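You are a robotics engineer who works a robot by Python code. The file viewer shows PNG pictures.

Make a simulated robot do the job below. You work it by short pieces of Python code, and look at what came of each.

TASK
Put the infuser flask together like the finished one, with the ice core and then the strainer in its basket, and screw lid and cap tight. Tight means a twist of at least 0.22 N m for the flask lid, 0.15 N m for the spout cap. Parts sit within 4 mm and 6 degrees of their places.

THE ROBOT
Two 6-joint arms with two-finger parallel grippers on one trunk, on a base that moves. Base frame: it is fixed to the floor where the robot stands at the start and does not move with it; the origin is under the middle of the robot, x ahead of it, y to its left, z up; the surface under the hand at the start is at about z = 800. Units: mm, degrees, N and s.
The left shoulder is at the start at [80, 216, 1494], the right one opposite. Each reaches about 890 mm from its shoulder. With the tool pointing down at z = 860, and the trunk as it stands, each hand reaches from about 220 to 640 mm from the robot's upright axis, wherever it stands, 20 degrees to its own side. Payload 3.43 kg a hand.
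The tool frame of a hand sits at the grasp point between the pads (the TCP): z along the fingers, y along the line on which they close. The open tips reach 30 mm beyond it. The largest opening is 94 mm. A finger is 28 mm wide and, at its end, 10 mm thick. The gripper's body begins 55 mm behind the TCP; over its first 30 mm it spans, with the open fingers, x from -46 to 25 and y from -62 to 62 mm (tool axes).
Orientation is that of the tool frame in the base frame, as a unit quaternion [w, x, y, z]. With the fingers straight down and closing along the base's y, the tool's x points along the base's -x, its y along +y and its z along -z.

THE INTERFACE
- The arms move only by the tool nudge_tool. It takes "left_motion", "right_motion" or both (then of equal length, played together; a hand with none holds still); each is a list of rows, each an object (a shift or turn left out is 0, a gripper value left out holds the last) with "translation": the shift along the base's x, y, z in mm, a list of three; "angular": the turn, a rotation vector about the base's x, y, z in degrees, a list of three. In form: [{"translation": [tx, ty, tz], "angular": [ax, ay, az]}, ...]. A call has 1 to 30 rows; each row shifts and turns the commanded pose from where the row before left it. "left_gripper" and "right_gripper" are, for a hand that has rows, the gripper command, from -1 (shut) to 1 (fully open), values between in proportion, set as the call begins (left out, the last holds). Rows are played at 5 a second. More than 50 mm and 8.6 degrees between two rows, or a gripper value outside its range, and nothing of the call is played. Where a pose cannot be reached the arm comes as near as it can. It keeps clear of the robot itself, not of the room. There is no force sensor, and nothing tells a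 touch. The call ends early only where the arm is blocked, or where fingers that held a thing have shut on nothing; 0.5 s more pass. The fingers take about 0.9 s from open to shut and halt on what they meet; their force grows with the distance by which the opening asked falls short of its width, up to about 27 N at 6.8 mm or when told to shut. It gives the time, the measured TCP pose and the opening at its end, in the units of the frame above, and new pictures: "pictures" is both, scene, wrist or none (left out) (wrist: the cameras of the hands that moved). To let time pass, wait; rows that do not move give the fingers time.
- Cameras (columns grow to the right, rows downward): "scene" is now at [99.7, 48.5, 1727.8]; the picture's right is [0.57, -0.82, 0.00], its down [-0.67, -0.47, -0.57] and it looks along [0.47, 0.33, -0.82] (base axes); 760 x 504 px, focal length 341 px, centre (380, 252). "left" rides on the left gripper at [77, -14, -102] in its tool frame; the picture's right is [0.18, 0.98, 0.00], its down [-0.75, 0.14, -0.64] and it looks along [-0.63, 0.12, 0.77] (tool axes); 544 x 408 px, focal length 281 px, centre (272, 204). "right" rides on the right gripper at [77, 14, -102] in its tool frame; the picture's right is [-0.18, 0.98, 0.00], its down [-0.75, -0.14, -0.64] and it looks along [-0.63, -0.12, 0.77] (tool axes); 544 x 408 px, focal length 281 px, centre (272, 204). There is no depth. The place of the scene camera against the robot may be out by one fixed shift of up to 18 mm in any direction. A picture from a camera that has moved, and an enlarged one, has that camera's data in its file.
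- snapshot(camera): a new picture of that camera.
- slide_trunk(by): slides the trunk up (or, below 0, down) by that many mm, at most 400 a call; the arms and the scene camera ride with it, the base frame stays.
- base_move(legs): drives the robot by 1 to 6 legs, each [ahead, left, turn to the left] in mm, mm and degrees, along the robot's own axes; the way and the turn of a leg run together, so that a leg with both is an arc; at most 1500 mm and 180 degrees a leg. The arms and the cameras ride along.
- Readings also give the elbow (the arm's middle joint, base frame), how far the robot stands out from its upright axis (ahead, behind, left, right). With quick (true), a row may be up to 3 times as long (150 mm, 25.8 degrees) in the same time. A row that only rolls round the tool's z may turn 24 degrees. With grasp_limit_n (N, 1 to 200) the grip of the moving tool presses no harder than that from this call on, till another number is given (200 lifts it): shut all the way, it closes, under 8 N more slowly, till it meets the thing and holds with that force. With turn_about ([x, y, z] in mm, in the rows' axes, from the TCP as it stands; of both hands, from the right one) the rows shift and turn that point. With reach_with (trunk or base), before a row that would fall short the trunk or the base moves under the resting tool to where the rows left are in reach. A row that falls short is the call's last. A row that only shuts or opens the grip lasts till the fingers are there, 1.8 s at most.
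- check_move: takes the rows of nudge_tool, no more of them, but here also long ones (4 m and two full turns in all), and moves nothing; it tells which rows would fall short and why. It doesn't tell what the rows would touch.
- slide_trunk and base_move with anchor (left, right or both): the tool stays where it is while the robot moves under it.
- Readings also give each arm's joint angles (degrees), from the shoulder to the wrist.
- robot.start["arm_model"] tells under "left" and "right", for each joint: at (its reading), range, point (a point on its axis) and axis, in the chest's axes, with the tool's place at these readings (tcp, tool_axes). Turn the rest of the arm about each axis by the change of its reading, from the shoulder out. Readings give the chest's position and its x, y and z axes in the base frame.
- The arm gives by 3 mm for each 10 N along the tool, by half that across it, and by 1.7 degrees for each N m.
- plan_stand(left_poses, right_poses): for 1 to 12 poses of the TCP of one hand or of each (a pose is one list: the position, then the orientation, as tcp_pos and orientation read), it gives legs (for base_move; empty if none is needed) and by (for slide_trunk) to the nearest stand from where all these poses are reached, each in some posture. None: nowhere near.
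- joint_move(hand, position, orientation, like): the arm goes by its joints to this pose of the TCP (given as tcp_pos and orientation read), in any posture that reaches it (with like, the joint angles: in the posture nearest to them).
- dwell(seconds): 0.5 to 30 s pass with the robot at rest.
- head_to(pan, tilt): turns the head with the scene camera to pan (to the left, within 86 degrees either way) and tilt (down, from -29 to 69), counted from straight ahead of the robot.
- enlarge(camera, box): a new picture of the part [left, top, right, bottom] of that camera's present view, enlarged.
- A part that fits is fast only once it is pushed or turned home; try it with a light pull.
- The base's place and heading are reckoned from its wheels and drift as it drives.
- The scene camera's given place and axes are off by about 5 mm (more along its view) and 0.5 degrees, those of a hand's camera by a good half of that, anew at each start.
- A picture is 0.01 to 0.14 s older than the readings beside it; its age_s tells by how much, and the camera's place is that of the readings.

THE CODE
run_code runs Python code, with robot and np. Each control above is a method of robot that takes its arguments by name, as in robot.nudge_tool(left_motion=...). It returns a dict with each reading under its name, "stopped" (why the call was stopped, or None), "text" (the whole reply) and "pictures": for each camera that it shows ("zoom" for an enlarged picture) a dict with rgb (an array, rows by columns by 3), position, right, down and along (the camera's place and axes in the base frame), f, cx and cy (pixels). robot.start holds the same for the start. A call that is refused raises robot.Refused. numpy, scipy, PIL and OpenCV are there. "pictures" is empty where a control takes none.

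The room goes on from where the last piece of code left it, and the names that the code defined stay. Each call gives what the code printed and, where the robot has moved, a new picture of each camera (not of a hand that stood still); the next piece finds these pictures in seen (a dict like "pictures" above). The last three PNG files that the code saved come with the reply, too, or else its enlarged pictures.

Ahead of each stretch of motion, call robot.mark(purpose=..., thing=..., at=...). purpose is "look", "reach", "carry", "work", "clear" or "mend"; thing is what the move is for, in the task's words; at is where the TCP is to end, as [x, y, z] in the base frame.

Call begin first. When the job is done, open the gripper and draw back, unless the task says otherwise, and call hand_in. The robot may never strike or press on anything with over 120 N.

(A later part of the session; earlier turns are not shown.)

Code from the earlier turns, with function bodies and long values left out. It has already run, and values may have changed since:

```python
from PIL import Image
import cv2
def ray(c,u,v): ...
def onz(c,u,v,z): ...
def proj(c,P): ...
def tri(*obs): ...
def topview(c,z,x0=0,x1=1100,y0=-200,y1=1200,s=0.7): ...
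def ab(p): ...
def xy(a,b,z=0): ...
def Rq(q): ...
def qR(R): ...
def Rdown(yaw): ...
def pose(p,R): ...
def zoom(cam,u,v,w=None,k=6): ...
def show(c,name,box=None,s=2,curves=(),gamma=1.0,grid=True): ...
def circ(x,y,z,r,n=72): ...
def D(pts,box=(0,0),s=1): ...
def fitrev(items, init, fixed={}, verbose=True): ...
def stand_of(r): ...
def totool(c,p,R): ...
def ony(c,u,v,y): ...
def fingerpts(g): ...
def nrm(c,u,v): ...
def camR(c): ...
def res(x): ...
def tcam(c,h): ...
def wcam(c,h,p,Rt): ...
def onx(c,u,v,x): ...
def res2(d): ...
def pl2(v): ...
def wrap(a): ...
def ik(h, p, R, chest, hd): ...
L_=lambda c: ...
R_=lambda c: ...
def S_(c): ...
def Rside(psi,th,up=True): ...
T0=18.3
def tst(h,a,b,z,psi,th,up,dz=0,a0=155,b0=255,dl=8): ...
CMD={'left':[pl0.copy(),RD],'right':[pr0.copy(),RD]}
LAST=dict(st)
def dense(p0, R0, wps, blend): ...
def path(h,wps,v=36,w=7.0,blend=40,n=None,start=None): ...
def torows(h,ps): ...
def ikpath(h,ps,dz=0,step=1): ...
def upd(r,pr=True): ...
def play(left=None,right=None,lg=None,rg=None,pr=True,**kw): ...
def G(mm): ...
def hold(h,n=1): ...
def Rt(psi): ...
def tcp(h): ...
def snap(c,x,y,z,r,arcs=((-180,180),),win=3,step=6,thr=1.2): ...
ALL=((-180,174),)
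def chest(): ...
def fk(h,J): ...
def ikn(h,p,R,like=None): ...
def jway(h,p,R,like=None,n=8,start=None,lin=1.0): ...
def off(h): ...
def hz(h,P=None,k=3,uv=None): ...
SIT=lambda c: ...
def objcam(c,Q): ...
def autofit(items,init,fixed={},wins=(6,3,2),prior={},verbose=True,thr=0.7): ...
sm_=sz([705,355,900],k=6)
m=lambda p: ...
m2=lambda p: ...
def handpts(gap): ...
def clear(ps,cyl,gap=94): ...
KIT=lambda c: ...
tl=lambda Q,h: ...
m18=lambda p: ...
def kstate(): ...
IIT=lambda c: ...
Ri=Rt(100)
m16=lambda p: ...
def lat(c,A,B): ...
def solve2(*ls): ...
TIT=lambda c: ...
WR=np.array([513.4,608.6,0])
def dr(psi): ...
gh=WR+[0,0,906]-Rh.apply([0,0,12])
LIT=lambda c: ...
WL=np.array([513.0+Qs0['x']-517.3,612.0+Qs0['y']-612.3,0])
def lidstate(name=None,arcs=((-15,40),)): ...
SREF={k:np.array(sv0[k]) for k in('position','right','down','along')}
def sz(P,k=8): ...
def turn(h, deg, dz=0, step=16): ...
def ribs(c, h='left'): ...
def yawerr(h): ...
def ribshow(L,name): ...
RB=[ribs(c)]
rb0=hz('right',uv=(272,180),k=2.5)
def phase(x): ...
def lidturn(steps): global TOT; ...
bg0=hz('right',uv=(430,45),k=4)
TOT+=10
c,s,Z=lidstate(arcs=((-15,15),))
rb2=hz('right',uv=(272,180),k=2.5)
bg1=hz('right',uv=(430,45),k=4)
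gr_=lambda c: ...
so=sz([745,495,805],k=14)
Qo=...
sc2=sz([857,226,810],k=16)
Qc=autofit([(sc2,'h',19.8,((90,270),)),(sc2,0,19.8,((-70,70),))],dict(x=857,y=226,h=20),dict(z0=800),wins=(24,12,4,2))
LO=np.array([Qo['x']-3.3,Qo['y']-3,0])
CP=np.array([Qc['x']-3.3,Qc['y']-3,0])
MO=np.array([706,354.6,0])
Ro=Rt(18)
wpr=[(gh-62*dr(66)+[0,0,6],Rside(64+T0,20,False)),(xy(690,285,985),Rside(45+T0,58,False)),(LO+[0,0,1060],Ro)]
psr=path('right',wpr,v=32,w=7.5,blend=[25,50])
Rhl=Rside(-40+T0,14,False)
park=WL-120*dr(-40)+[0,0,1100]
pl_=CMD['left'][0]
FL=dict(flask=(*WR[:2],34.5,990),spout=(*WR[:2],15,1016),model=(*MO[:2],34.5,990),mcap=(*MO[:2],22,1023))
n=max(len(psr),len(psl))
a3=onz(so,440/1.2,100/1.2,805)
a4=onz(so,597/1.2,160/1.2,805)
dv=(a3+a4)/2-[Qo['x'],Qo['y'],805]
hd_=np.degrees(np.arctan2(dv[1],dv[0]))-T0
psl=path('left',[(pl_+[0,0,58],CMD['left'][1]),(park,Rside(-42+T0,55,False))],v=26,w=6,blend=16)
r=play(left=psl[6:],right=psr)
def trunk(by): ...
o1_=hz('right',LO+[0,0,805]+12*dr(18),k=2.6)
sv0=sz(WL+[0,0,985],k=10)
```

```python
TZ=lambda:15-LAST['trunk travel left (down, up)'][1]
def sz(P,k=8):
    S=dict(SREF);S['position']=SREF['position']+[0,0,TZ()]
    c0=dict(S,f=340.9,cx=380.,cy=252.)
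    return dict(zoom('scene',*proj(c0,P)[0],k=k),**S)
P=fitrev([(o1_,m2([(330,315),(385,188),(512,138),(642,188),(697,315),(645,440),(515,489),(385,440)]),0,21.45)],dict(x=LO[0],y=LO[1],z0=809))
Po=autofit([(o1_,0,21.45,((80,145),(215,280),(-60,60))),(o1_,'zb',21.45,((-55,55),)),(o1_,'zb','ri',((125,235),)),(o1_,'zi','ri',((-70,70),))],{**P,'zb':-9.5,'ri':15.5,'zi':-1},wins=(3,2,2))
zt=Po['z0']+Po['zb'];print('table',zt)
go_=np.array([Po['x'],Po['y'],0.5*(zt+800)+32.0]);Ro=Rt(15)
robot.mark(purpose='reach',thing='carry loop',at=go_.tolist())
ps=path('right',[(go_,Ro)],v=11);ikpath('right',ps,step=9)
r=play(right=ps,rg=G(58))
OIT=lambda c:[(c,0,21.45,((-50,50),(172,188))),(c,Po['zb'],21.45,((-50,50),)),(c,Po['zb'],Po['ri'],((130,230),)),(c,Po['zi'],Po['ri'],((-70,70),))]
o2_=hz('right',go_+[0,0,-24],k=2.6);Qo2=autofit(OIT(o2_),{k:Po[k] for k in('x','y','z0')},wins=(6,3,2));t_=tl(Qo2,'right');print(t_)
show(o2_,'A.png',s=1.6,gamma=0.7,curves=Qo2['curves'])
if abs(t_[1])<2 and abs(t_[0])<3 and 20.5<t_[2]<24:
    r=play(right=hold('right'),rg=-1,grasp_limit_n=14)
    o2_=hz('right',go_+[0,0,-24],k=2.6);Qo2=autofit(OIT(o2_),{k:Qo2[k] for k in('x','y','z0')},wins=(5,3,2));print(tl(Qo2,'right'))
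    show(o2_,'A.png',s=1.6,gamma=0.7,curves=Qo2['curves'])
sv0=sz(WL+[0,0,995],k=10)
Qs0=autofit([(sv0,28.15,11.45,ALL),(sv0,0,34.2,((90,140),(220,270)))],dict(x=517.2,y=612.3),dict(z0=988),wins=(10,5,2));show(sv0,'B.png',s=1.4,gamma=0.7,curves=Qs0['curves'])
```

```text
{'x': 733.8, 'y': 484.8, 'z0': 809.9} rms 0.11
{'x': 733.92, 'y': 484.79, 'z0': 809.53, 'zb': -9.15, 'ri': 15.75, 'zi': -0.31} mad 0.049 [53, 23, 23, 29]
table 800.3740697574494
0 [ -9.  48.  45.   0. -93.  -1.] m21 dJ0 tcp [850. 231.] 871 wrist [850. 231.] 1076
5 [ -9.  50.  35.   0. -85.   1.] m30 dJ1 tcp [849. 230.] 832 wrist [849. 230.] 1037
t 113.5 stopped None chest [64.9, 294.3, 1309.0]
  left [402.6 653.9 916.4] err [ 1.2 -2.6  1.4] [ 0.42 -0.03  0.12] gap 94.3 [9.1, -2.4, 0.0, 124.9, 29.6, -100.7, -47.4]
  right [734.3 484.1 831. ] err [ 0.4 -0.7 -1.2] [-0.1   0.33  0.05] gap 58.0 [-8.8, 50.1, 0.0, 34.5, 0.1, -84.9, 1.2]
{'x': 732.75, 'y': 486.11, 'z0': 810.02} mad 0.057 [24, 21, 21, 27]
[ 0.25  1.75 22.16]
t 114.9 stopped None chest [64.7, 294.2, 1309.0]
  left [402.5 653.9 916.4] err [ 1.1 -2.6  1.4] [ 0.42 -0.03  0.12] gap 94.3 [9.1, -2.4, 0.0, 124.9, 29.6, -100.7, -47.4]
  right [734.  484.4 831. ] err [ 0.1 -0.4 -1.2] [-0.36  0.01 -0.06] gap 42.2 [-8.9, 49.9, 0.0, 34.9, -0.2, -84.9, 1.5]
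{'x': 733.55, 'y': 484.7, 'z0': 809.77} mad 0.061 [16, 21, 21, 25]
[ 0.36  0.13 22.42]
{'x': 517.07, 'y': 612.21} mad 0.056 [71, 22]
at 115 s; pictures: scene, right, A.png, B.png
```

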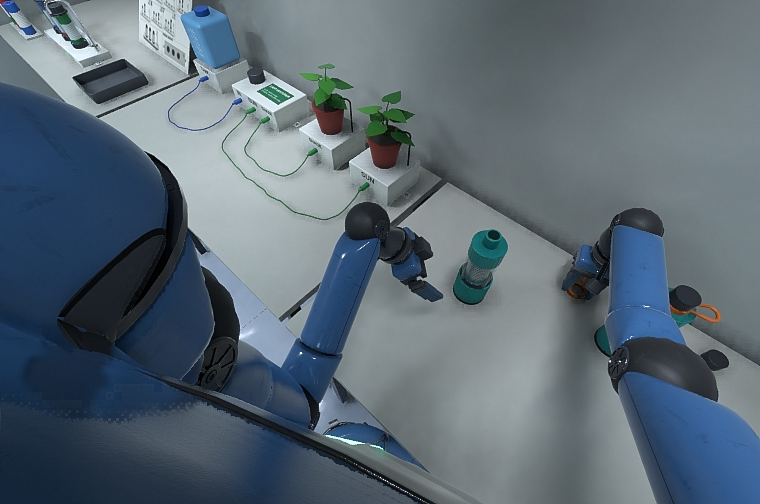

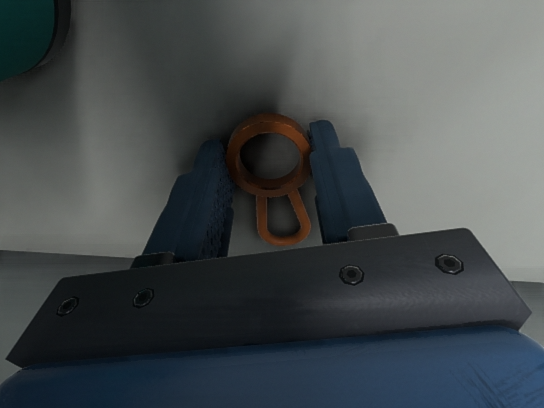

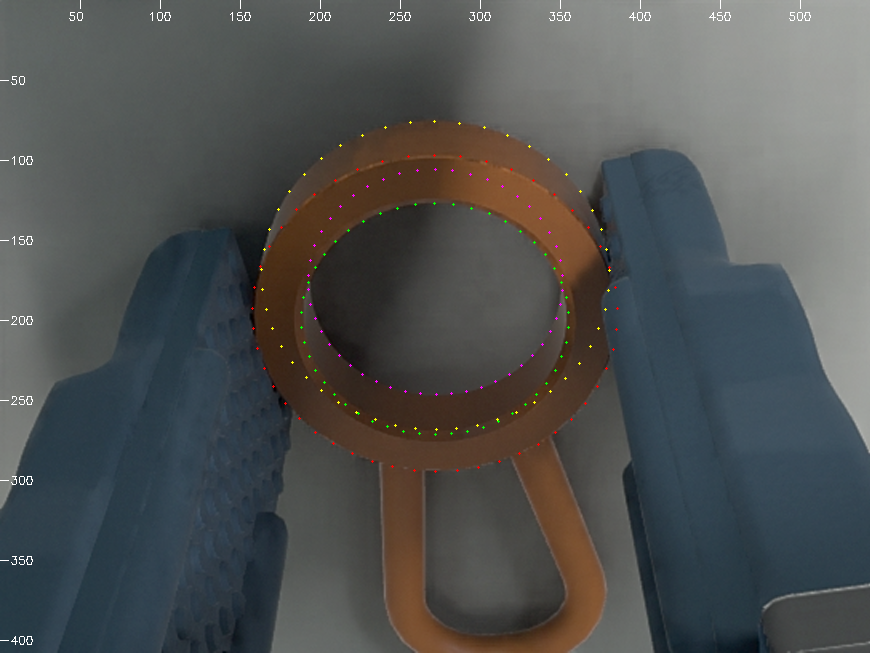

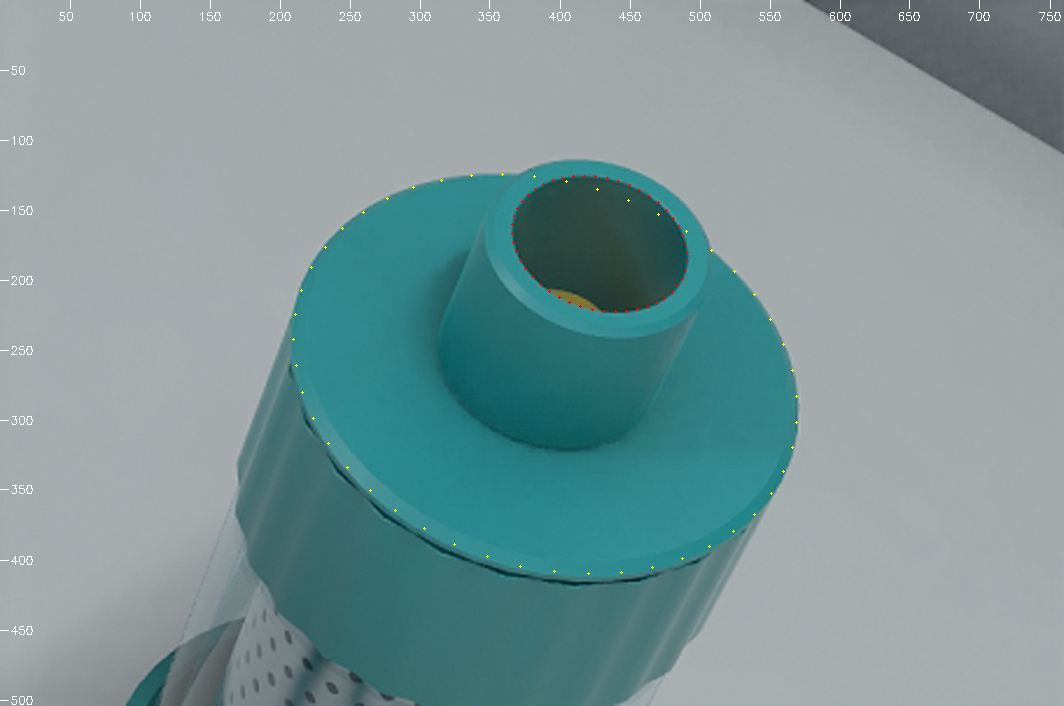

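```python
WR=np.array([514.0,609.2,0]);ho=WR+[0,0,1055.5]
robot.mark(purpose='carry',thing='carry loop',at=(WR+[0,0,1022]).tolist())
trunk(140)
ps=path('right',[(xy(810,285,1078),Rt(55)),(ho+[0,0,14],Rt(98)),(ho,Ri)],v=30,w=8,blend=[50,10]);ikpath('right',ps,step=4)
r=play(right=ps)
o3=hz('right',ho+[0,0,-38],k=2.6);Qo3=autofit(OIT(o3),dict(x=ho[0],y=ho[1],z0=ho[2]-22.4),wins=(4,3,2));print(tl(Qo3,'right'))
Qa=autofit([(o3,0,34.2,((-80,80),)),(o3,2,14.8,((-50,50),))],dict(x=WR[0],y=WR[1],z0=989),wins=(6,3,2),prior=dict(z0=(989,1.5)))
show(o3,'A.png',s=2,gamma=0.6,curves=[Qo3['curves'][1]]+Qa['curves']+[circ(Qa['x'],Qa['y'],Qa['z0']+28.15,11.45,24)])
sv=sz(WL+[0,0,1015],k=12);show(sv,'B.png',s=1.6,gamma=0.7)
```

```text
trunk 138.20000000000005 [-780.0, 60.0]
t 117.3 stopped None chest [64.3, 294.2, 1447.2]
  left [ 402.4  654.6 1055.9] err [ 1.  -1.9  0.9] [ 0.38 -0.03  0.23] gap 94.3 [9.2, -2.4, 0.0, 124.8, 29.6, -100.7, -47.4]
  right [735.4 484.4 972.5] err [ 1.5 -0.4  0.3] [-0.25  0.04 -0.06] gap 42.1 [-8.9, 50.0, 0.0, 34.6, -0.2, -84.8, 1.5]
0 [ -9.  49.  39.   0. -87.  -1.] m27 dJ4 tcp [846. 234.] 980 wrist [846. 234.] 1185
4 [ -14.   45.   59.   -0. -104.  -24.] m11 dJ6 tcp [818. 273.] 1052 wrist [818. 273.] 1257
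8 [ -23.   40.   72.   -0. -112.  -44.] m2 dJ3 tcp [752. 343.] 1074 wrist [752. 343.] 1279
10 [ -28.   38.   75.    0. -113.  -51.] m1 dJ3 tcp [713. 383.] 1072 wrist [713. 383.] 1277
11 [ -31.   37.   76.   -0. -114.  -55.] m1 dJ3 tcp [693. 403.] 1070 wrist [693. 403.] 1275
12 [ -33.   37.   76.    0. -113.  -58.] m1 dJ3 tcp [680. 416.] 1066 wrist [680. 416.] 1271
13 [ -33.   36.   75.   -0. -112.  -59.] m3 dJ1 tcp [679. 417.] 1056 wrist [679. 417.] 1260
t 120.6 stopped None chest [64.5, 294.1, 1447.3]
  left [ 402.4  654.4 1056.4] err [ 1.  -2.1  1.4] [ 0.42 -0.03  0.12] gap 94.3 [9.2, -2.4, 0.0, 124.9, 29.7, -100.7, -47.4]
  right [ 512.5  609.6 1055.8] err [-1.5  0.4  0.3] [ 0.04 -0.16 -0.05] gap 42.1 [-33.4, 36.0, 0.0, 75.7, -0.1, -111.7, -58.9]
{'x': 514.1, 'y': 608.75, 'z0': 1033.3} mad 0.075 [25, 21, 21, 29]
[ 0.44  0.13 22.2 ]
{'x': 514.49, 'y': 609.62, 'z0': 990.91} mad 0.037 [24, 21]
at 121 s; pictures: scene, right, left, A.png, B.png
```

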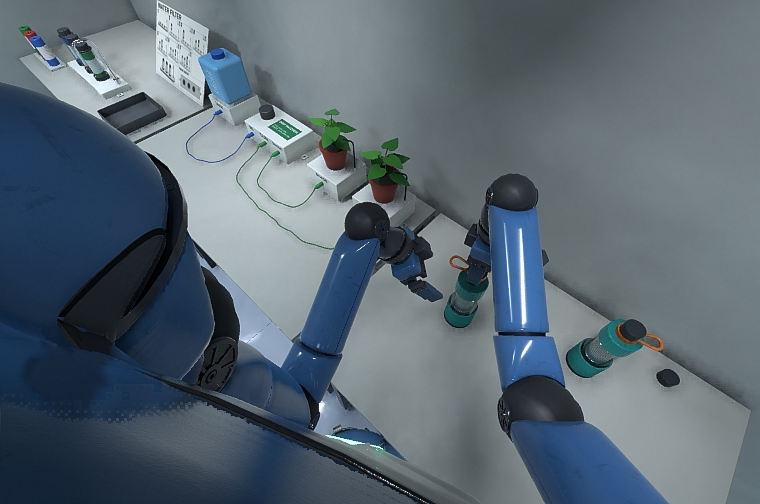

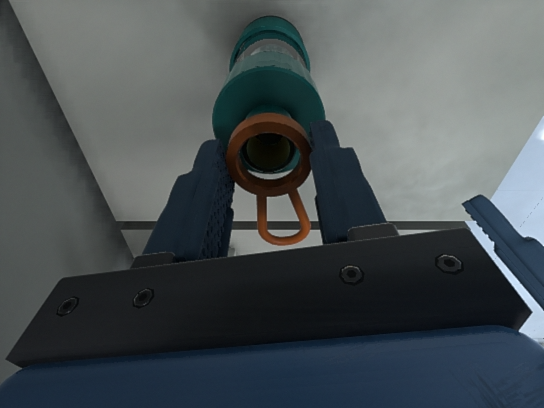

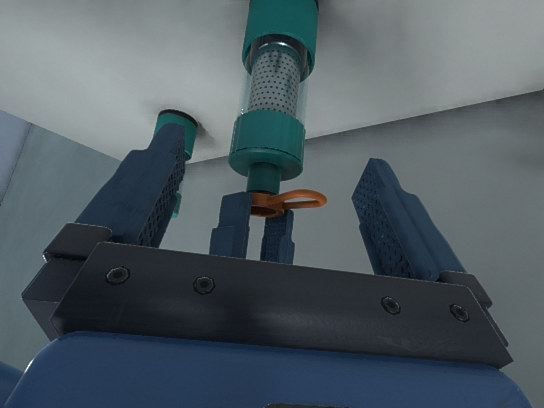

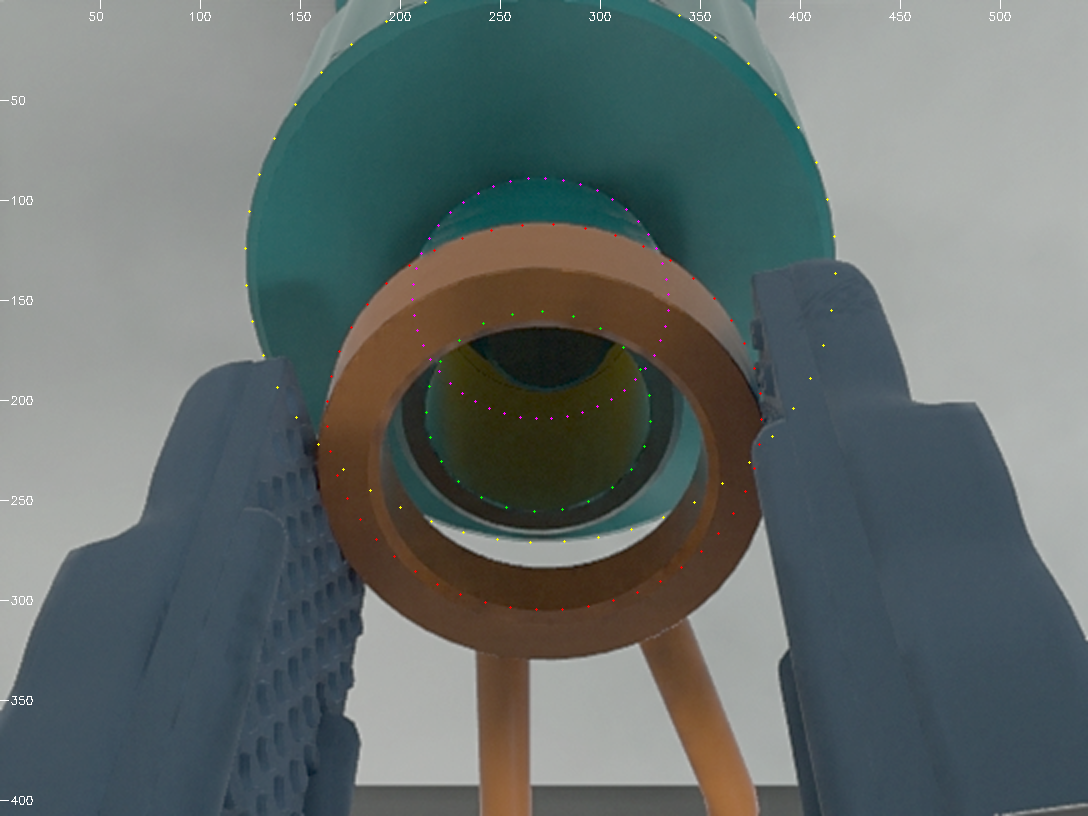

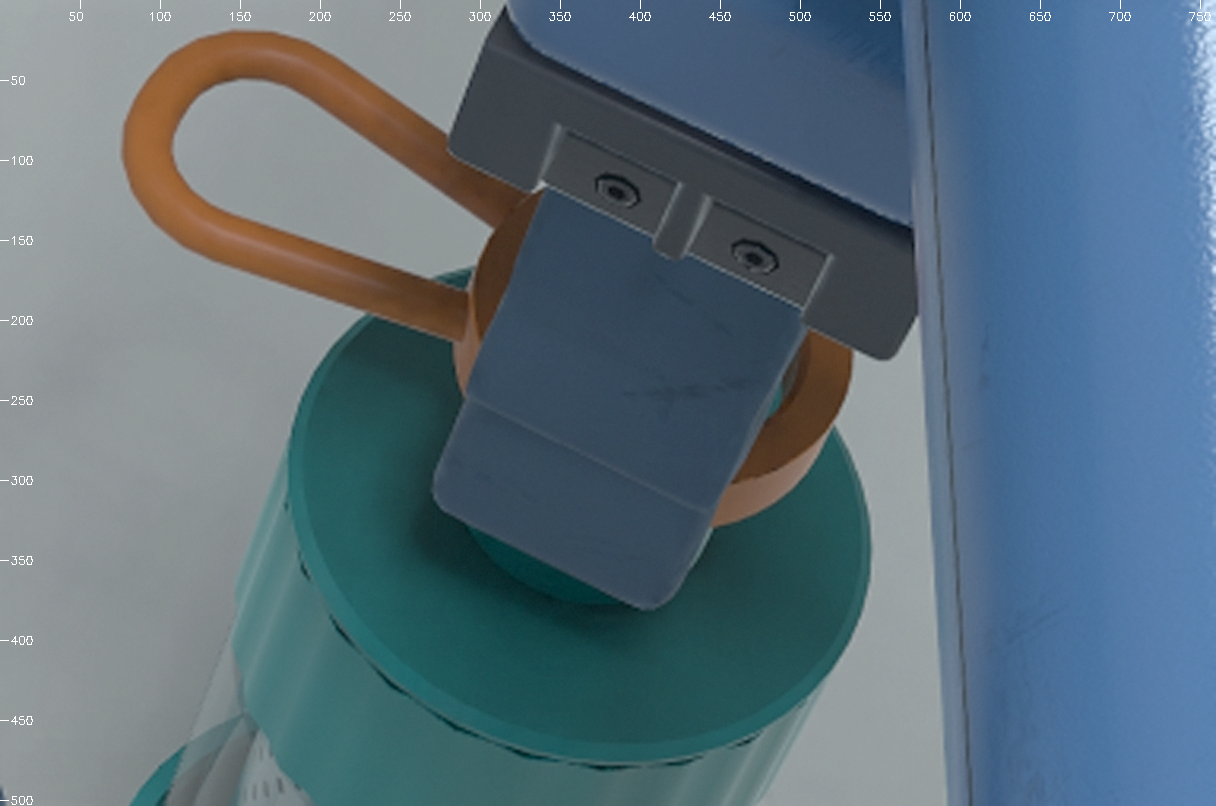

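```python
Qa=autofit([(o3,0,34.2,((-80,80),)),(o3,2,14.8,((-50,50),)),(o3,28.15,11.45,((80,280),))],{k:Qa[k] for k in('x','y','z0')},wins=(2,2))
Qc=autofit([(sv,0,34.2,((-110,-85),(85,110))),(sv,-1.2,34.2,((-60,60),))],dict(x=517.1,y=612.2),dict(z0=988),wins=(5,3,2))
P=fitrev([(sv,m16([(452,345),(457,378),(465,397),(720,526),(770,510),(810,475)]),0,21.45),(sv,m16([(468,295),(485,243),(520,203),(853,355),(835,420),(790,465),(740,484)]),9.15,21.45)],dict(x=517,y=612),dict(z0=1022))
dd=solve2(lat(o3,Qa,Qo3),lat(sv,Qc,P));d1_=np.array([Qa['x']-Qo3['x'],Qa['y']-Qo3['y']]);print(dd,d1_)
assert np.linalg.norm(dd-d1_)<1
ho2=ho+np.r_[(dd+d1_)/2,0];ze=Qa['z0']+2+31.35-1.6
robot.mark(purpose='carry',thing='carry loop',at=[ho2[0],ho2[1],ze])
r=play(right=[(np.r_[ho2[:2],z],Ri) for z in(1055,1053,1050,1046,1041,1035,1030,ze+3,ze+1,ze)])
o3=hz('right',CMD['right'][0]+[0,0,-30],k=2.0);Qo3=autofit(OIT(o3),dict(x=ho2[0],y=ho2[1]-0.4,z0=ze-22.2),wins=(4,3,2));print(tl(Qo3,'right'))
Qa2=autofit([(o3,0,34.2,((-55,55),)),(o3,28.15,11.45,ALL)],dict(x=Qa['x'],y=Qa['y'],z0=Qa['z0']-1.2),wins=(5,3,2));print(tl(Qa2,'right'))
show(o3,'A.png',s=1.6,gamma=0.6,curves=Qa2['curves'])
lv=hz('left',WL+[0,0,995],k=5);Image.fromarray((255*(lv['rgb'][::-1,::-1]/255.)**0.6).astype(np.uint8)).resize((816,612)).save('B.png')
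```

```text
{'x': 514.57, 'y': 609.68, 'z0': 990.72} mad 0.075 [24, 21, 41]
{'x': 516.43, 'y': 612.86} mad 0.106 [6, 19]
{'x': 515.7, 'y': 611.6} rms 0.23
[(array([-0.96, -0.28]), np.float64(-0.71)), (array([-0.53,  0.85]), np.float64(0.68))]
[0.43 1.07] [0.47 0.93]
t 122.9 stopped None chest [63.0, 293.9, 1448.2]
  left [ 401.8  654.3 1055.3] err [ 0.4 -2.2  0.3] [ 0.42 -0.03  0.12] gap 94.3 [9.2, -2.4, 0.0, 124.9, 29.7, -100.7, -47.4]
  right [ 513.9  609.5 1023.6] err [-0.5 -0.7  1.1] [ 0.04 -0.16 -0.15] gap 42.1 [-33.3, 35.1, 0.0, 71.6, -0.1, -106.5, -59.0]
{'x': 514.78, 'y': 608.91, 'z0': 1002.79} mad 0.182 [22, 21, 2, 21]
[ 1.3   0.32 19.68]
{'x': 513.65, 'y': 610.07, 'z0': 988.34} mad 0.068 [23, 63]
[-0.27  0.77 34.13]
at 123 s; pictures: scene, right, A.png, B.png
```

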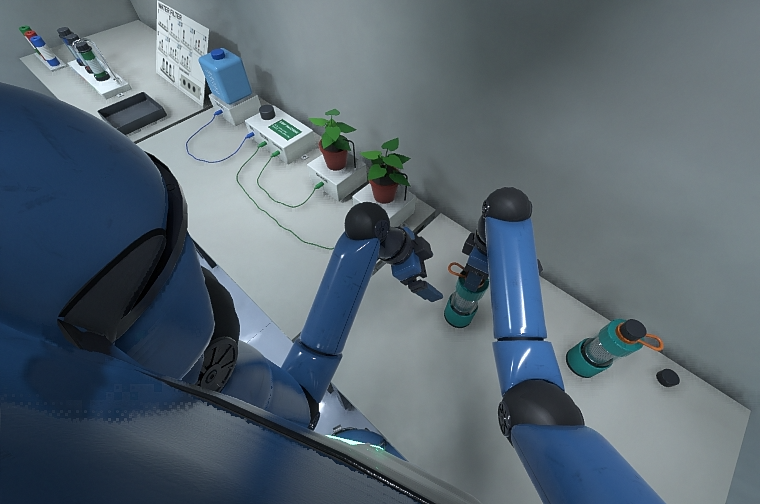

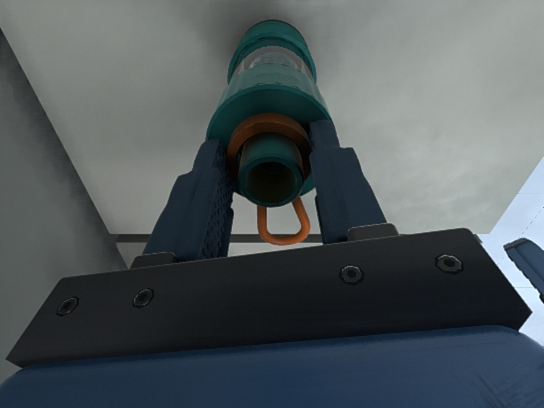

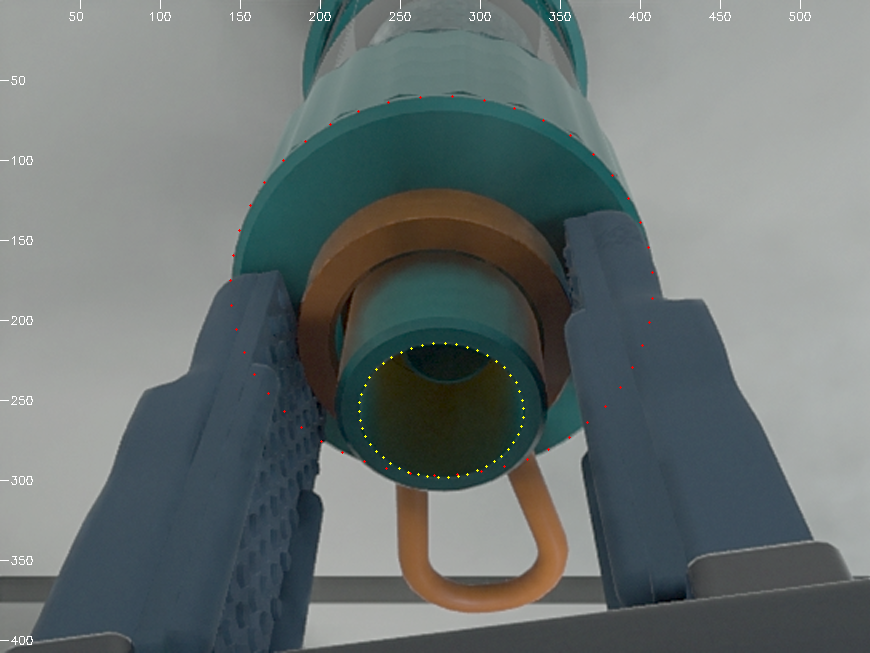

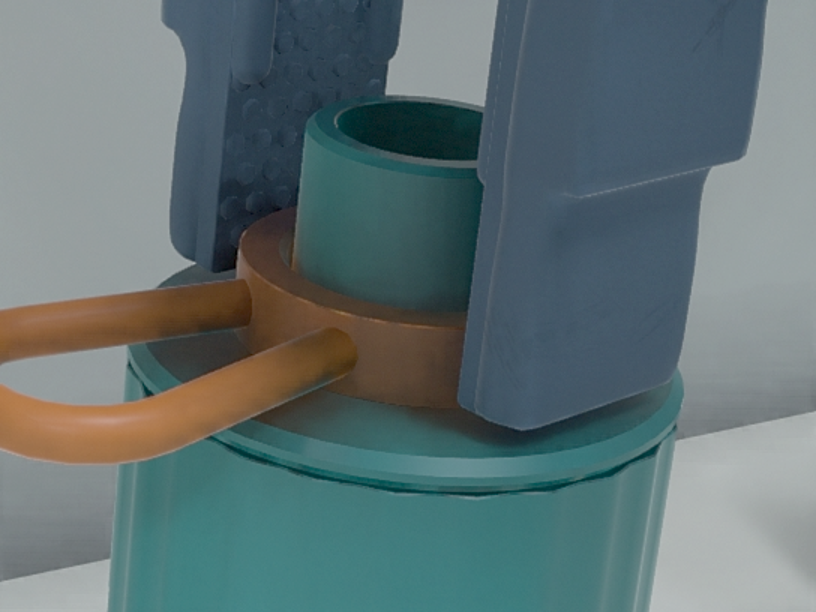

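```python
p0=CMD['right'][0].copy();Rc_=Rt(105)
ps=path('right',[(np.r_[p0[:2],1070],Ri),(xy(815,275,1088),Ri),(xy(872,100,1088),Rc_),(CP+[0,0,1080],Rc_),(CP+[0,0,1048],Rc_)],v=38,blend=[10,70,70,25])
ikpath('right',ps,step=3)
htip=onz(sm_,1076/1.5,338/1.5,995)-[3.3,3,0];print('model handle tip',ab(htip))
FL['mhandle']=(*(0.8*htip[:2]+0.2*MO[:2]),20,1000)
print(clear(ps[1:]+[(CP+[0,0,z],Rc_) for z in range(834,1050,10)],FL,56))
txt=robot.check_move(right_motion=torows('right',ps))['text'];print(txt);assert 'every row' in txt
robot.mark(purpose='clear',thing='carry loop',at=[p0[0],p0[1],1070])
r=play(right=hold('right'),rg=G(56),pr=False);assert r['right_finger_gap']>52
robot.mark(purpose='reach',thing='spout cap',at=(CP+[0,0,834.5]).tolist())
r=play(right=ps)
trunk(-170)
q1=hz('right',CP+[0,0,815],k=4);show(q1,'A.png',s=1.6,gamma=0.45,curves=[circ(*CP[:2],819.5,19.8,24),circ(*CP[:2],800.3,19.8,24)])
```

```text
0 [ -33.   36.   73.   -0. -108.  -59.] m6 dJ1 tcp [680. 418.] 1036 wrist [680. 418.] 1241
2 [ -30.   38.   76.   -0. -114.  -63.] m1 dJ3 tcp [703. 393.] 1073 wrist [703. 393.] 1278
3 [ -26.   39.   74.   -0. -113.  -66.] m1 dJ3 tcp [728. 367.] 1076 wrist [728. 367.] 1281
6 [ -15.   44.   67.    0. -111.  -77.] m4 dJ3 tcp [801. 284.] 1086 wrist [801. 284.] 1291
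9 [  -5.   46.   63.   -0. -109.  -90.] m5 dJ4 tcp [845. 183.] 1088 wrist [845. 183.] 1293
12 [   6.   49.   57.   -0. -106. -103.] m8 dJ3 tcp [871.  75.] 1086 wrist [871.  75.] 1291
15 [  16.   52.   50.   -0. -102. -113.] m12 dJ3 tcp [879. -35.] 1080 wrist [879. -35.] 1285
17 [  17.   53.   43.   -0.  -96. -115.] m19 dJ2 tcp [880. -53.] 1048 wrist [880. -53.] 1253
model handle tip [803.55  53.63]
{'flask': 43.4, 'spout': 20.7, 'model': 67.9, 'mcap': 40.3, 'mhandle': 58.2}
every row is in reach
t 127.7 stopped None chest [64.0, 294.7, 1448.3]
  left [ 403.2  654.9 1055.2] err [ 1.8 -1.6  0.2] [ 0.42 -0.03  0.12] gap 94.3 [9.2, -2.4, 0.0, 124.9, 29.7, -100.7, -47.4]
  right [ 851.3  225.6 1047.6] err [-1.1 -0.9 -0.4] [ 0.05  0.1  -0.17] gap 56.4 [17.6, 52.2, 0.0, 44.0, 0.1, -96.2, -114.9]
trunk -170.5 [-610.0, 230.0]
t 130.3 stopped None chest [62.9, 294.2, 1277.8]
  left [402.3 653.4 887.1] err [ 0.9 -3.1  2.1] [ 0.42 -0.03  0.12] gap 94.3 [9.2, -2.4, 0.0, 124.9, 29.7, -100.7, -47.4]
  right [852.1 224.6 877.2] err [-0.3 -1.9 -0.8] [ 0.05  0.1  -0.17] gap 56.4 [17.5, 52.2, 0.0, 43.9, 0.1, -96.1, -114.8]
at 130 s; pictures: scene, right, left, A.png
```

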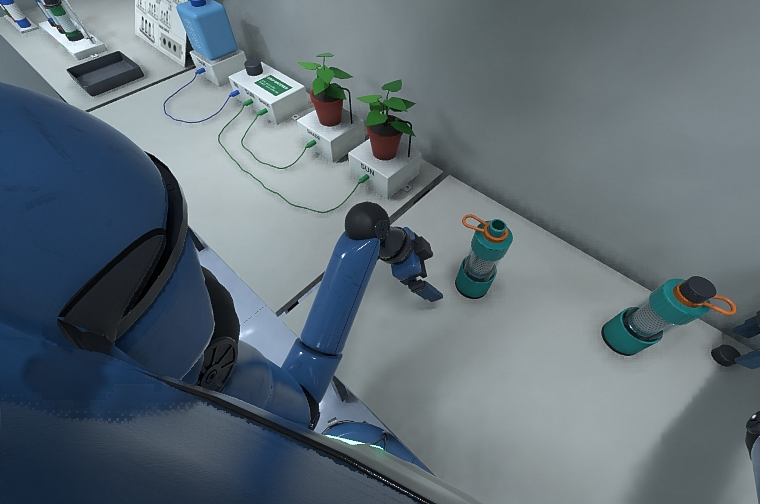

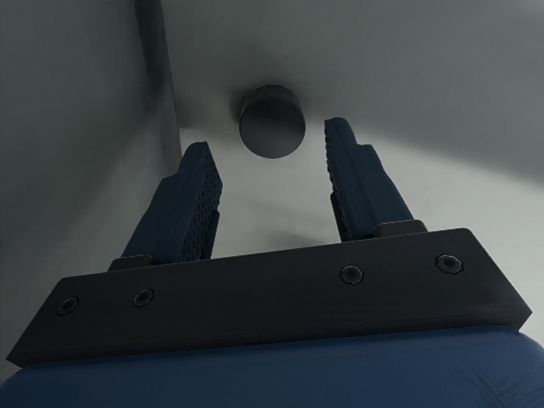

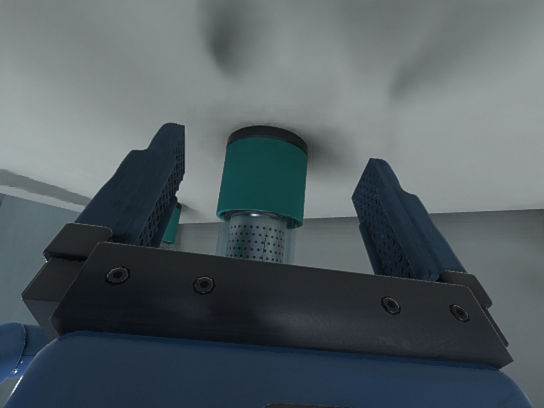

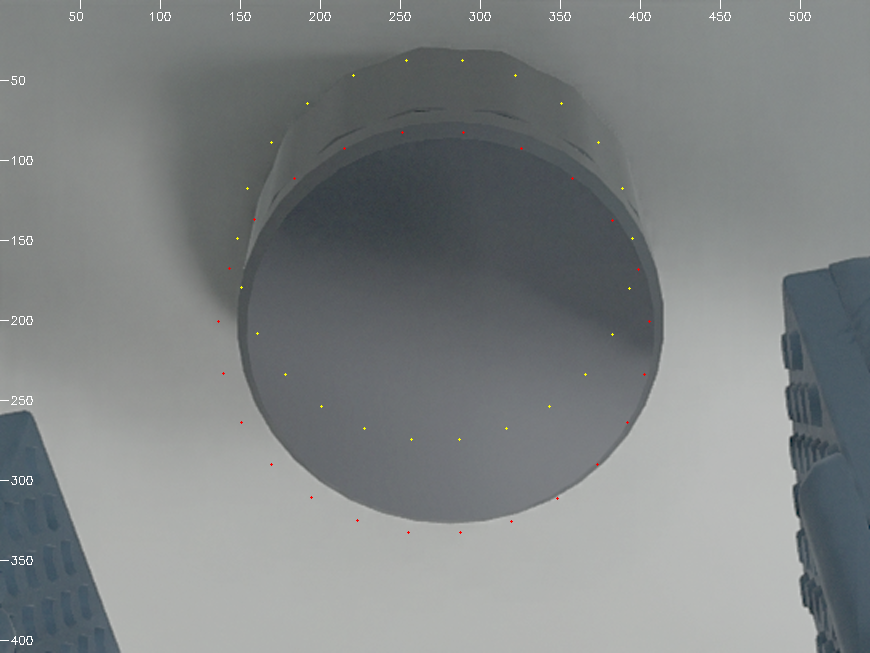

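```python
P=fitrev([(q1,m16([(237,320),(300,178),(450,122),(600,180),(664,320),(602,465),(450,523),(298,463)]),19.3,'r')],dict(x=CP[0],y=CP[1],r=19.6),dict(z0=800.3))
Pq=autofit([(q1,'h','r',((70,290),)),(q1,'h','r',((-60,60),)),(q1,'h2','r2',((-90,90),)),(q1,0,'r',((-50,50),))],{**P,'h':19.3,'h2':20.3,'r2':18.6},dict(z0=800.3),wins=(3,2,2),thr=0.3)
gq=np.array([Pq['x'],Pq['y'],834.5])
robot.mark(purpose='reach',thing='spout cap',at=gq.tolist())
r=play(right=path('right',[(gq,Rc_)],v=12),pr=False)
QIT=lambda c:[(c,Pq['h'],Pq['r'],((125,235),(-50,50))),(c,Pq['h2'],Pq['r2'],((-60,60),))]
q2=hz('right',gq+[0,0,-20],k=3);Qq2=autofit(QIT(q2),dict(x=gq[0],y=gq[1],z0=800.3),wins=(8,4,2),thr=0.3);t_=tl(Qq2,'right');print(t_)
if abs(t_[1])<2.5 and abs(t_[0])<1.3 and 32.5<t_[2]<36.5:
    r=play(right=hold('right'),rg=-1,grasp_limit_n=16)
    q2=hz('right',gq+[0,0,-20],k=3);Qq2=autofit(QIT(q2),dict(x=gq[0],y=gq[1],z0=Qq2['z0']),wins=(6,3,2),thr=0.3);print(tl(Qq2,'right'))
show(q2,'A.png',s=1.6,gamma=0.45,curves=Qq2['curves'])
sv0=sz(WL+[0,0,995],k=8)
Qs0=autofit([(sv0,28.15,11.45,ALL),(sv0,0,34.2,((90,140),))],dict(x=517.2,y=612.3),dict(z0=988),wins=(10,5,2));show(sv0,'B.png',s=1.2,gamma=0.7,curves=Qs0['curves'])
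```

```text
{'x': 851.5, 'y': 224.9, 'r': 19.6} rms 0.06
{'x': 851.55, 'y': 224.63, 'r': 19.44, 'h': 20.01, 'h2': 21.1, 'r2': 18.45} mad 0.029 [45, 25, 37, 18]
{'x': 851.78, 'y': 225.04, 'z0': 800.63} mad 0.023 [43, 25]
[-0.22 -0.41 33.87]
t 132.9 stopped None chest [63.2, 294.3, 1277.7]
  left [403.1 655.4 885.5] err [ 1.7 -1.1  0.5] [ 0.42 -0.03  0.12] gap 94.3 [9.2, -2.4, 0.0, 124.8, 29.6, -100.6, -47.5]
  right [850.6 223.9 833.7] err [-1.  -0.7 -0.8] [-0.05  0.16 -0.17] gap 38.0 [17.7, 53.1, 0.0, 34.1, 0.1, -87.3, -115.0]
{'x': 851.58, 'y': 224.64, 'z0': 801.04} mad 0.035 [43, 23]
[ 0.   -0.03 33.46]
{'x': 516.72, 'y': 612.0} mad 0.043 [71, 11]
at 133 s; pictures: scene, right, A.png, B.png
```

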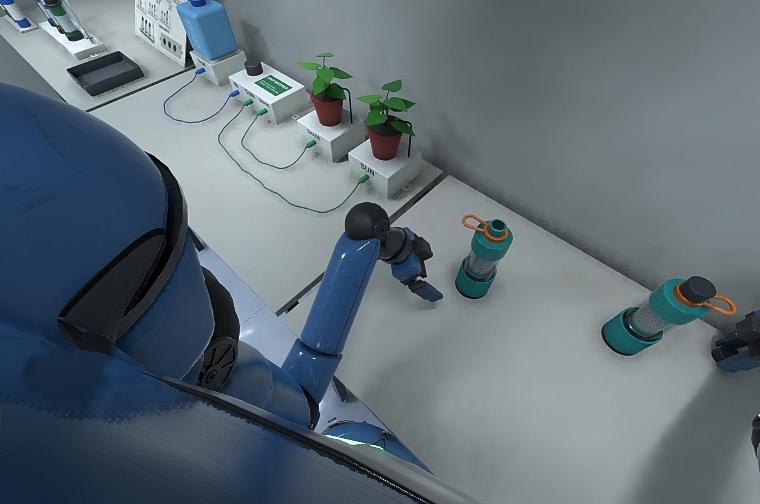

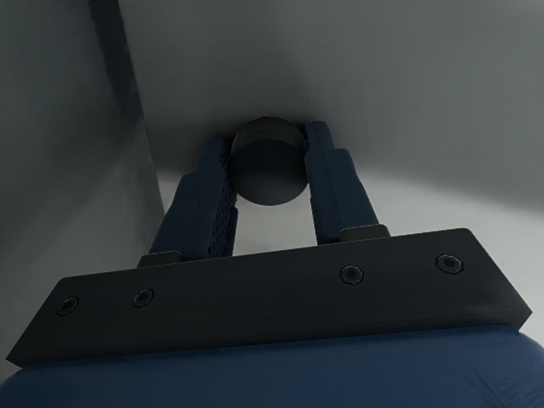

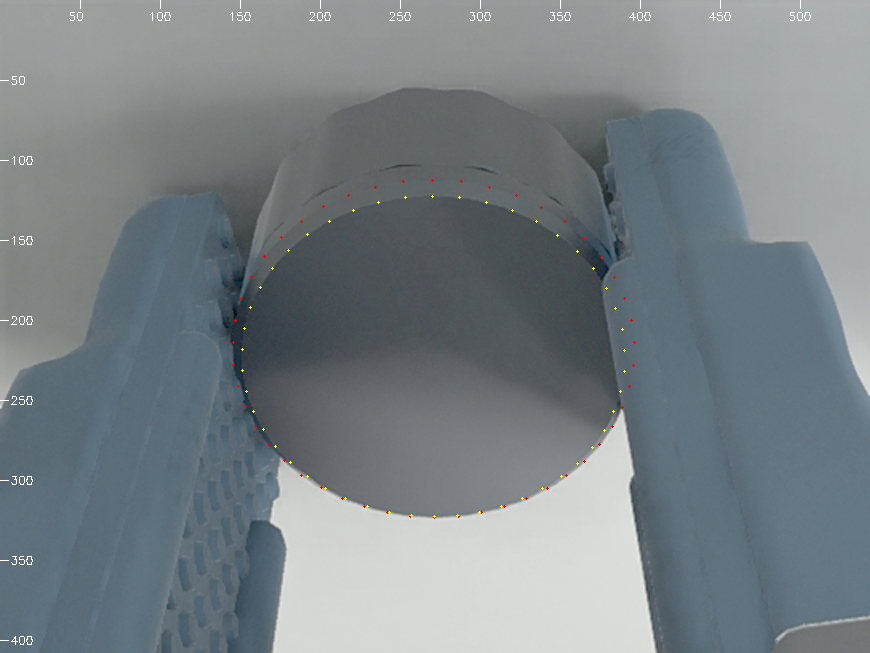

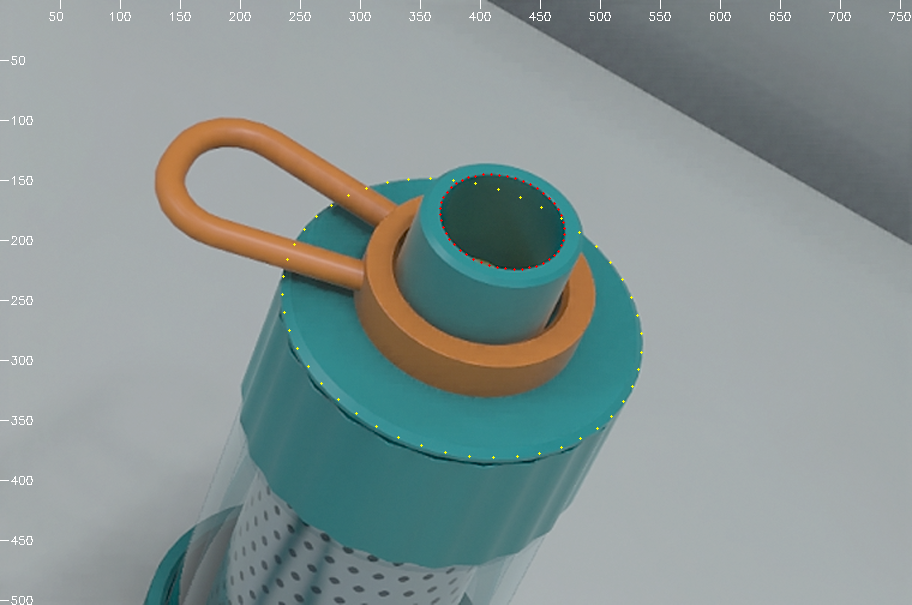

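```python
WR=np.array([514.2,609.9,0]);hq=WR+[0,0,1057.5];Rq_=Rt(206)
robot.mark(purpose='carry',thing='spout cap',at=(WR+[0,0,1040]).tolist())
trunk(175)
psr=path('right',[(xy(878,-35,1088),Rt(108)),(xy(862,110,1092),Rt(122)),(xy(800,285,1088),Rt(158)),(hq+[0,0,14],Rt(203)),(hq,Rq_)],v=36,w=8.2,blend=[35,60,60,10])
WL=np.array([512.7,611.3,0]);ghl=WL+[0,0,904]-Rhl.apply([0,0,12])
psl=path('left',[(WL-95*dr(-40)+[0,0,915],Rside(-40+T0,18,False)),(ghl,Rhl)],v=26,w=6,blend=35,n=len(psr)-2)
ikpath('right',psr,step=5);ikpath('left',psl,step=4)
hp=WL+50*dr(97)
print(clear(psl,dict(flask=(*WL[:2],33,990),sleeve=(*WL[:2],38,870)),94),'top near handle',max([q[2] for p,R in psl for q in R.apply(handpts(94))+p if np.hypot(*(q-hp)[:2])<38]),'lowest',min((R.apply(handpts(94))+p)[:,2].min() for p,R in psl))
print('wall',max(ab((R.apply(handpts(40))+p).T)[0].max() for p,R in psr),clear(psr[:-3],FL,40))
```

```text
trunk 175.5999999999999 [-785.0, 55.0]
t 135.7 stopped None chest [64.2, 294.6, 1453.3]
  left [ 402.8  653.9 1060.8] err [ 1.4 -2.6  0.8] [ 0.38 -0.03  0.23] gap 94.3 [9.2, -2.5, 0.0, 124.9, 29.6, -100.6, -47.5]
  right [ 849.7  222.8 1007.9] err [-1.9 -1.8 -1.6] [-0.05  0.16 -0.17] gap 38.0 [17.7, 53.0, 0.0, 34.3, 0.1, -87.4, -115.0]
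0 [  17.   52.   38.    0.  -91. -115.] m24 dJ3 tcp [879. -51.] 1022 wrist [879. -51.] 1227
5 [   6.   47.   60.   -0. -108. -117.] m7 dJ3 tcp [865.  75.] 1091 wrist [865.  75.] 1296
10 [ -11.   43.   68.   -0. -111. -131.] m3 dJ3 tcp [814. 245.] 1089 wrist [814. 245.] 1294
14 [ -24.   39.   74.   -0. -113. -149.] m1 dJ4 tcp [739. 352.] 1080 wrist [739. 352.] 1285
15 [ -27.   38.   76.   -0. -113. -154.] m1 dJ4 tcp [717. 376.] 1077 wrist [717. 376.] 1282
16 [ -31.   37.   76.   -0. -113. -159.] m1 dJ4 tcp [696. 400.] 1074 wrist [696. 400.] 1279
18 [ -33.   36.   75.    0. -111. -165.] m3 dJ2 tcp [680. 418.] 1058 wrist [680. 418.] 1262
0 [ 10.  -3. 124.  31. -99. -49.] m16 dJ1 tcp [588. 497.] 1055 wrist [498. 578.] 1220
4 [ 14.  -9. 114.  44. -80. -61.] m33 dJ4 tcp [595. 490.] 1002 wrist [477. 593.] 1134
8 [ 17. -11.  97.  64. -66. -82.] m48 dJ6 tcp [602. 484.] 945 wrist [461. 604.] 1033
12 [ 12.  -6.  81.  80. -57. -98.] m57 dJ2 tcp [632. 458.] 912 wrist [482. 585.] 969
16 [   5.   -1.   73.   86.  -51. -102.] m64 dJ1 tcp [670. 427.] 907 wrist [517. 555.] 956
{'flask': 14.0, 'sleeve': 19.1} top near handle 971.621399778419 lowest 833.1058165287965
wall 943.6431219709932 {'flask': 56.6, 'spout': 31.9, 'model': 71.4, 'mcap': 42.7, 'mhandle': 62.4}
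at 136 s; pictures: scene, right, left
```

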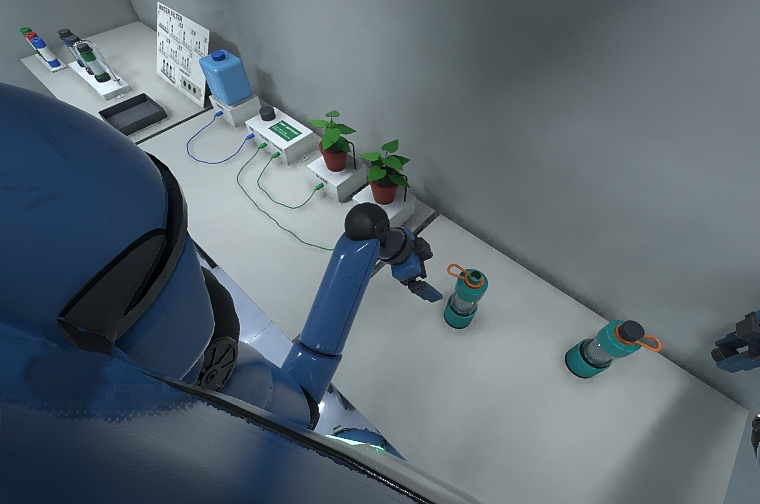

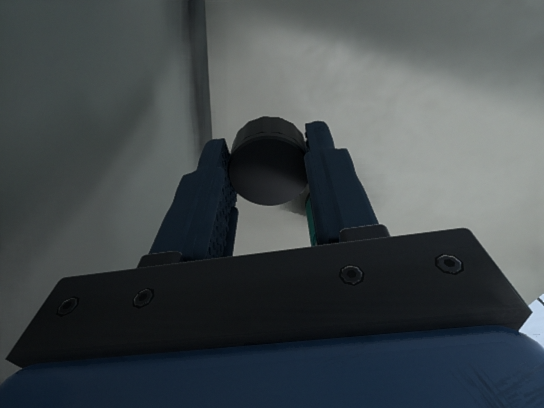

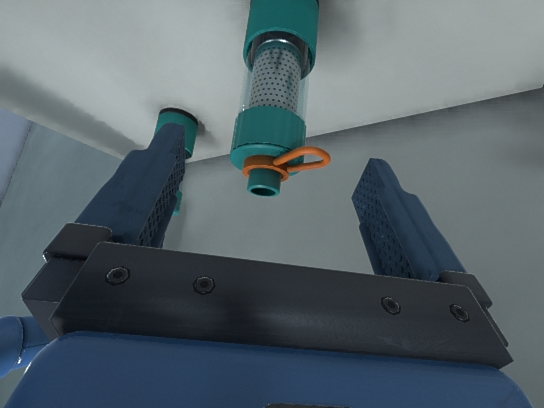

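```python
r=play(right=psr,left=psl)
h3=hz('left',WL+[0,0,860],k=1.6)
g_=h3['rgb'].astype(float);teal=(g_[...,1]-g_[...,0]>18)&(g_[...,1]>=g_[...,2]-3)
v=int(proj(h3,WL+[0,0,852])[0][1]);us=np.where(teal[v])[0];seg=max(np.split(us,np.where(np.diff(us)>3)[0]+1),key=len)
az=[np.arctan2(*ray(h3,u,v+0.5)[1][[1,0]]) for u in(seg[0],seg[-1]+1)];dist=37.75/np.sin(abs(az[1]-az[0])/2)
cen=h3['position'][:2]+dist*np.array([np.cos(np.mean(az)),np.sin(np.mean(az))]);t_=Rhl.inv().apply(np.r_[cen,904]-ghl);print(cen,t_)
show(h3,'C.png',s=1.3,gamma=0.6,curves=[circ(*cen,869,37.75,36)])
if abs(t_[1])<2 and abs(t_[2]-12)<5:
    robot.mark(purpose='reach',thing='flask body',at=ghl.tolist())
    r=play(left=hold('left'),lg=-1,grasp_limit_n=24)
q3=hz('right',hq+[0,0,-42],k=2.2);Qq3=autofit(QIT(q3),dict(x=hq[0],y=hq[1],z0=hq[2]-33.5),wins=(3,2,2),thr=0.3);print(tl(Qq3,'right'))
Qa=autofit([(q3,0,34.2,((-80,80),))],dict(x=WR[0],y=WR[1],z0=990),wins=(10,5,3,2),prior=dict(z0=(990,1.0)))
show(q3,'A.png',s=2,gamma=0.55,curves=Qq3['curves'][:1]+Qa['curves'])
sv=sz(WL+[0,0,1015],k=12);show(sv,'B.png',s=1.6,gamma=0.6)
```

```text
t 140.0 stopped None chest [64.1, 294.5, 1453.3]
  left [503.  613.8 905.9] err [ 1.1 -1.8 -1. ] [0.08 0.12 0.1 ] gap 94.3 [4.8, -0.9, 0.0, 73.0, 86.2, -50.3, -101.7]
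  right [ 512.8  608.7 1056.3] err [-1.4 -1.2 -1.2] [ 0.04 -0.11  0.01] gap 38.0 [-33.4, 35.8, 0.0, 75.5, -0.2, -111.2, -165.1]
[512.57 611.77] [ 0.07  0.39 11.71]
t 141.8 stopped None chest [64.1, 294.8, 1453.3]
  left [503.2 614.1 905.7] err [ 1.3 -1.5 -1.2] [0.1  0.21 0.09] gap 68.9 [4.9, -0.9, 0.0, 73.0, 86.1, -50.3, -101.6]
  right [ 512.8  609.1 1056.6] err [-1.4 -0.8 -0.9] [ 0.04 -0.11  0.01] gap 38.0 [-33.4, 35.9, 0.0, 75.4, -0.2, -111.2, -165.1]
{'x': 514.03, 'y': 609.89, 'z0': 1023.8} mad 0.04 [44, 23]
[-0.13 -0.11 33.7 ]
{'x': 514.68, 'y': 611.81, 'z0': 990.51} mad 0.026 [33]
at 142 s; pictures: scene, right, left, C.png, A.png, B.png
```

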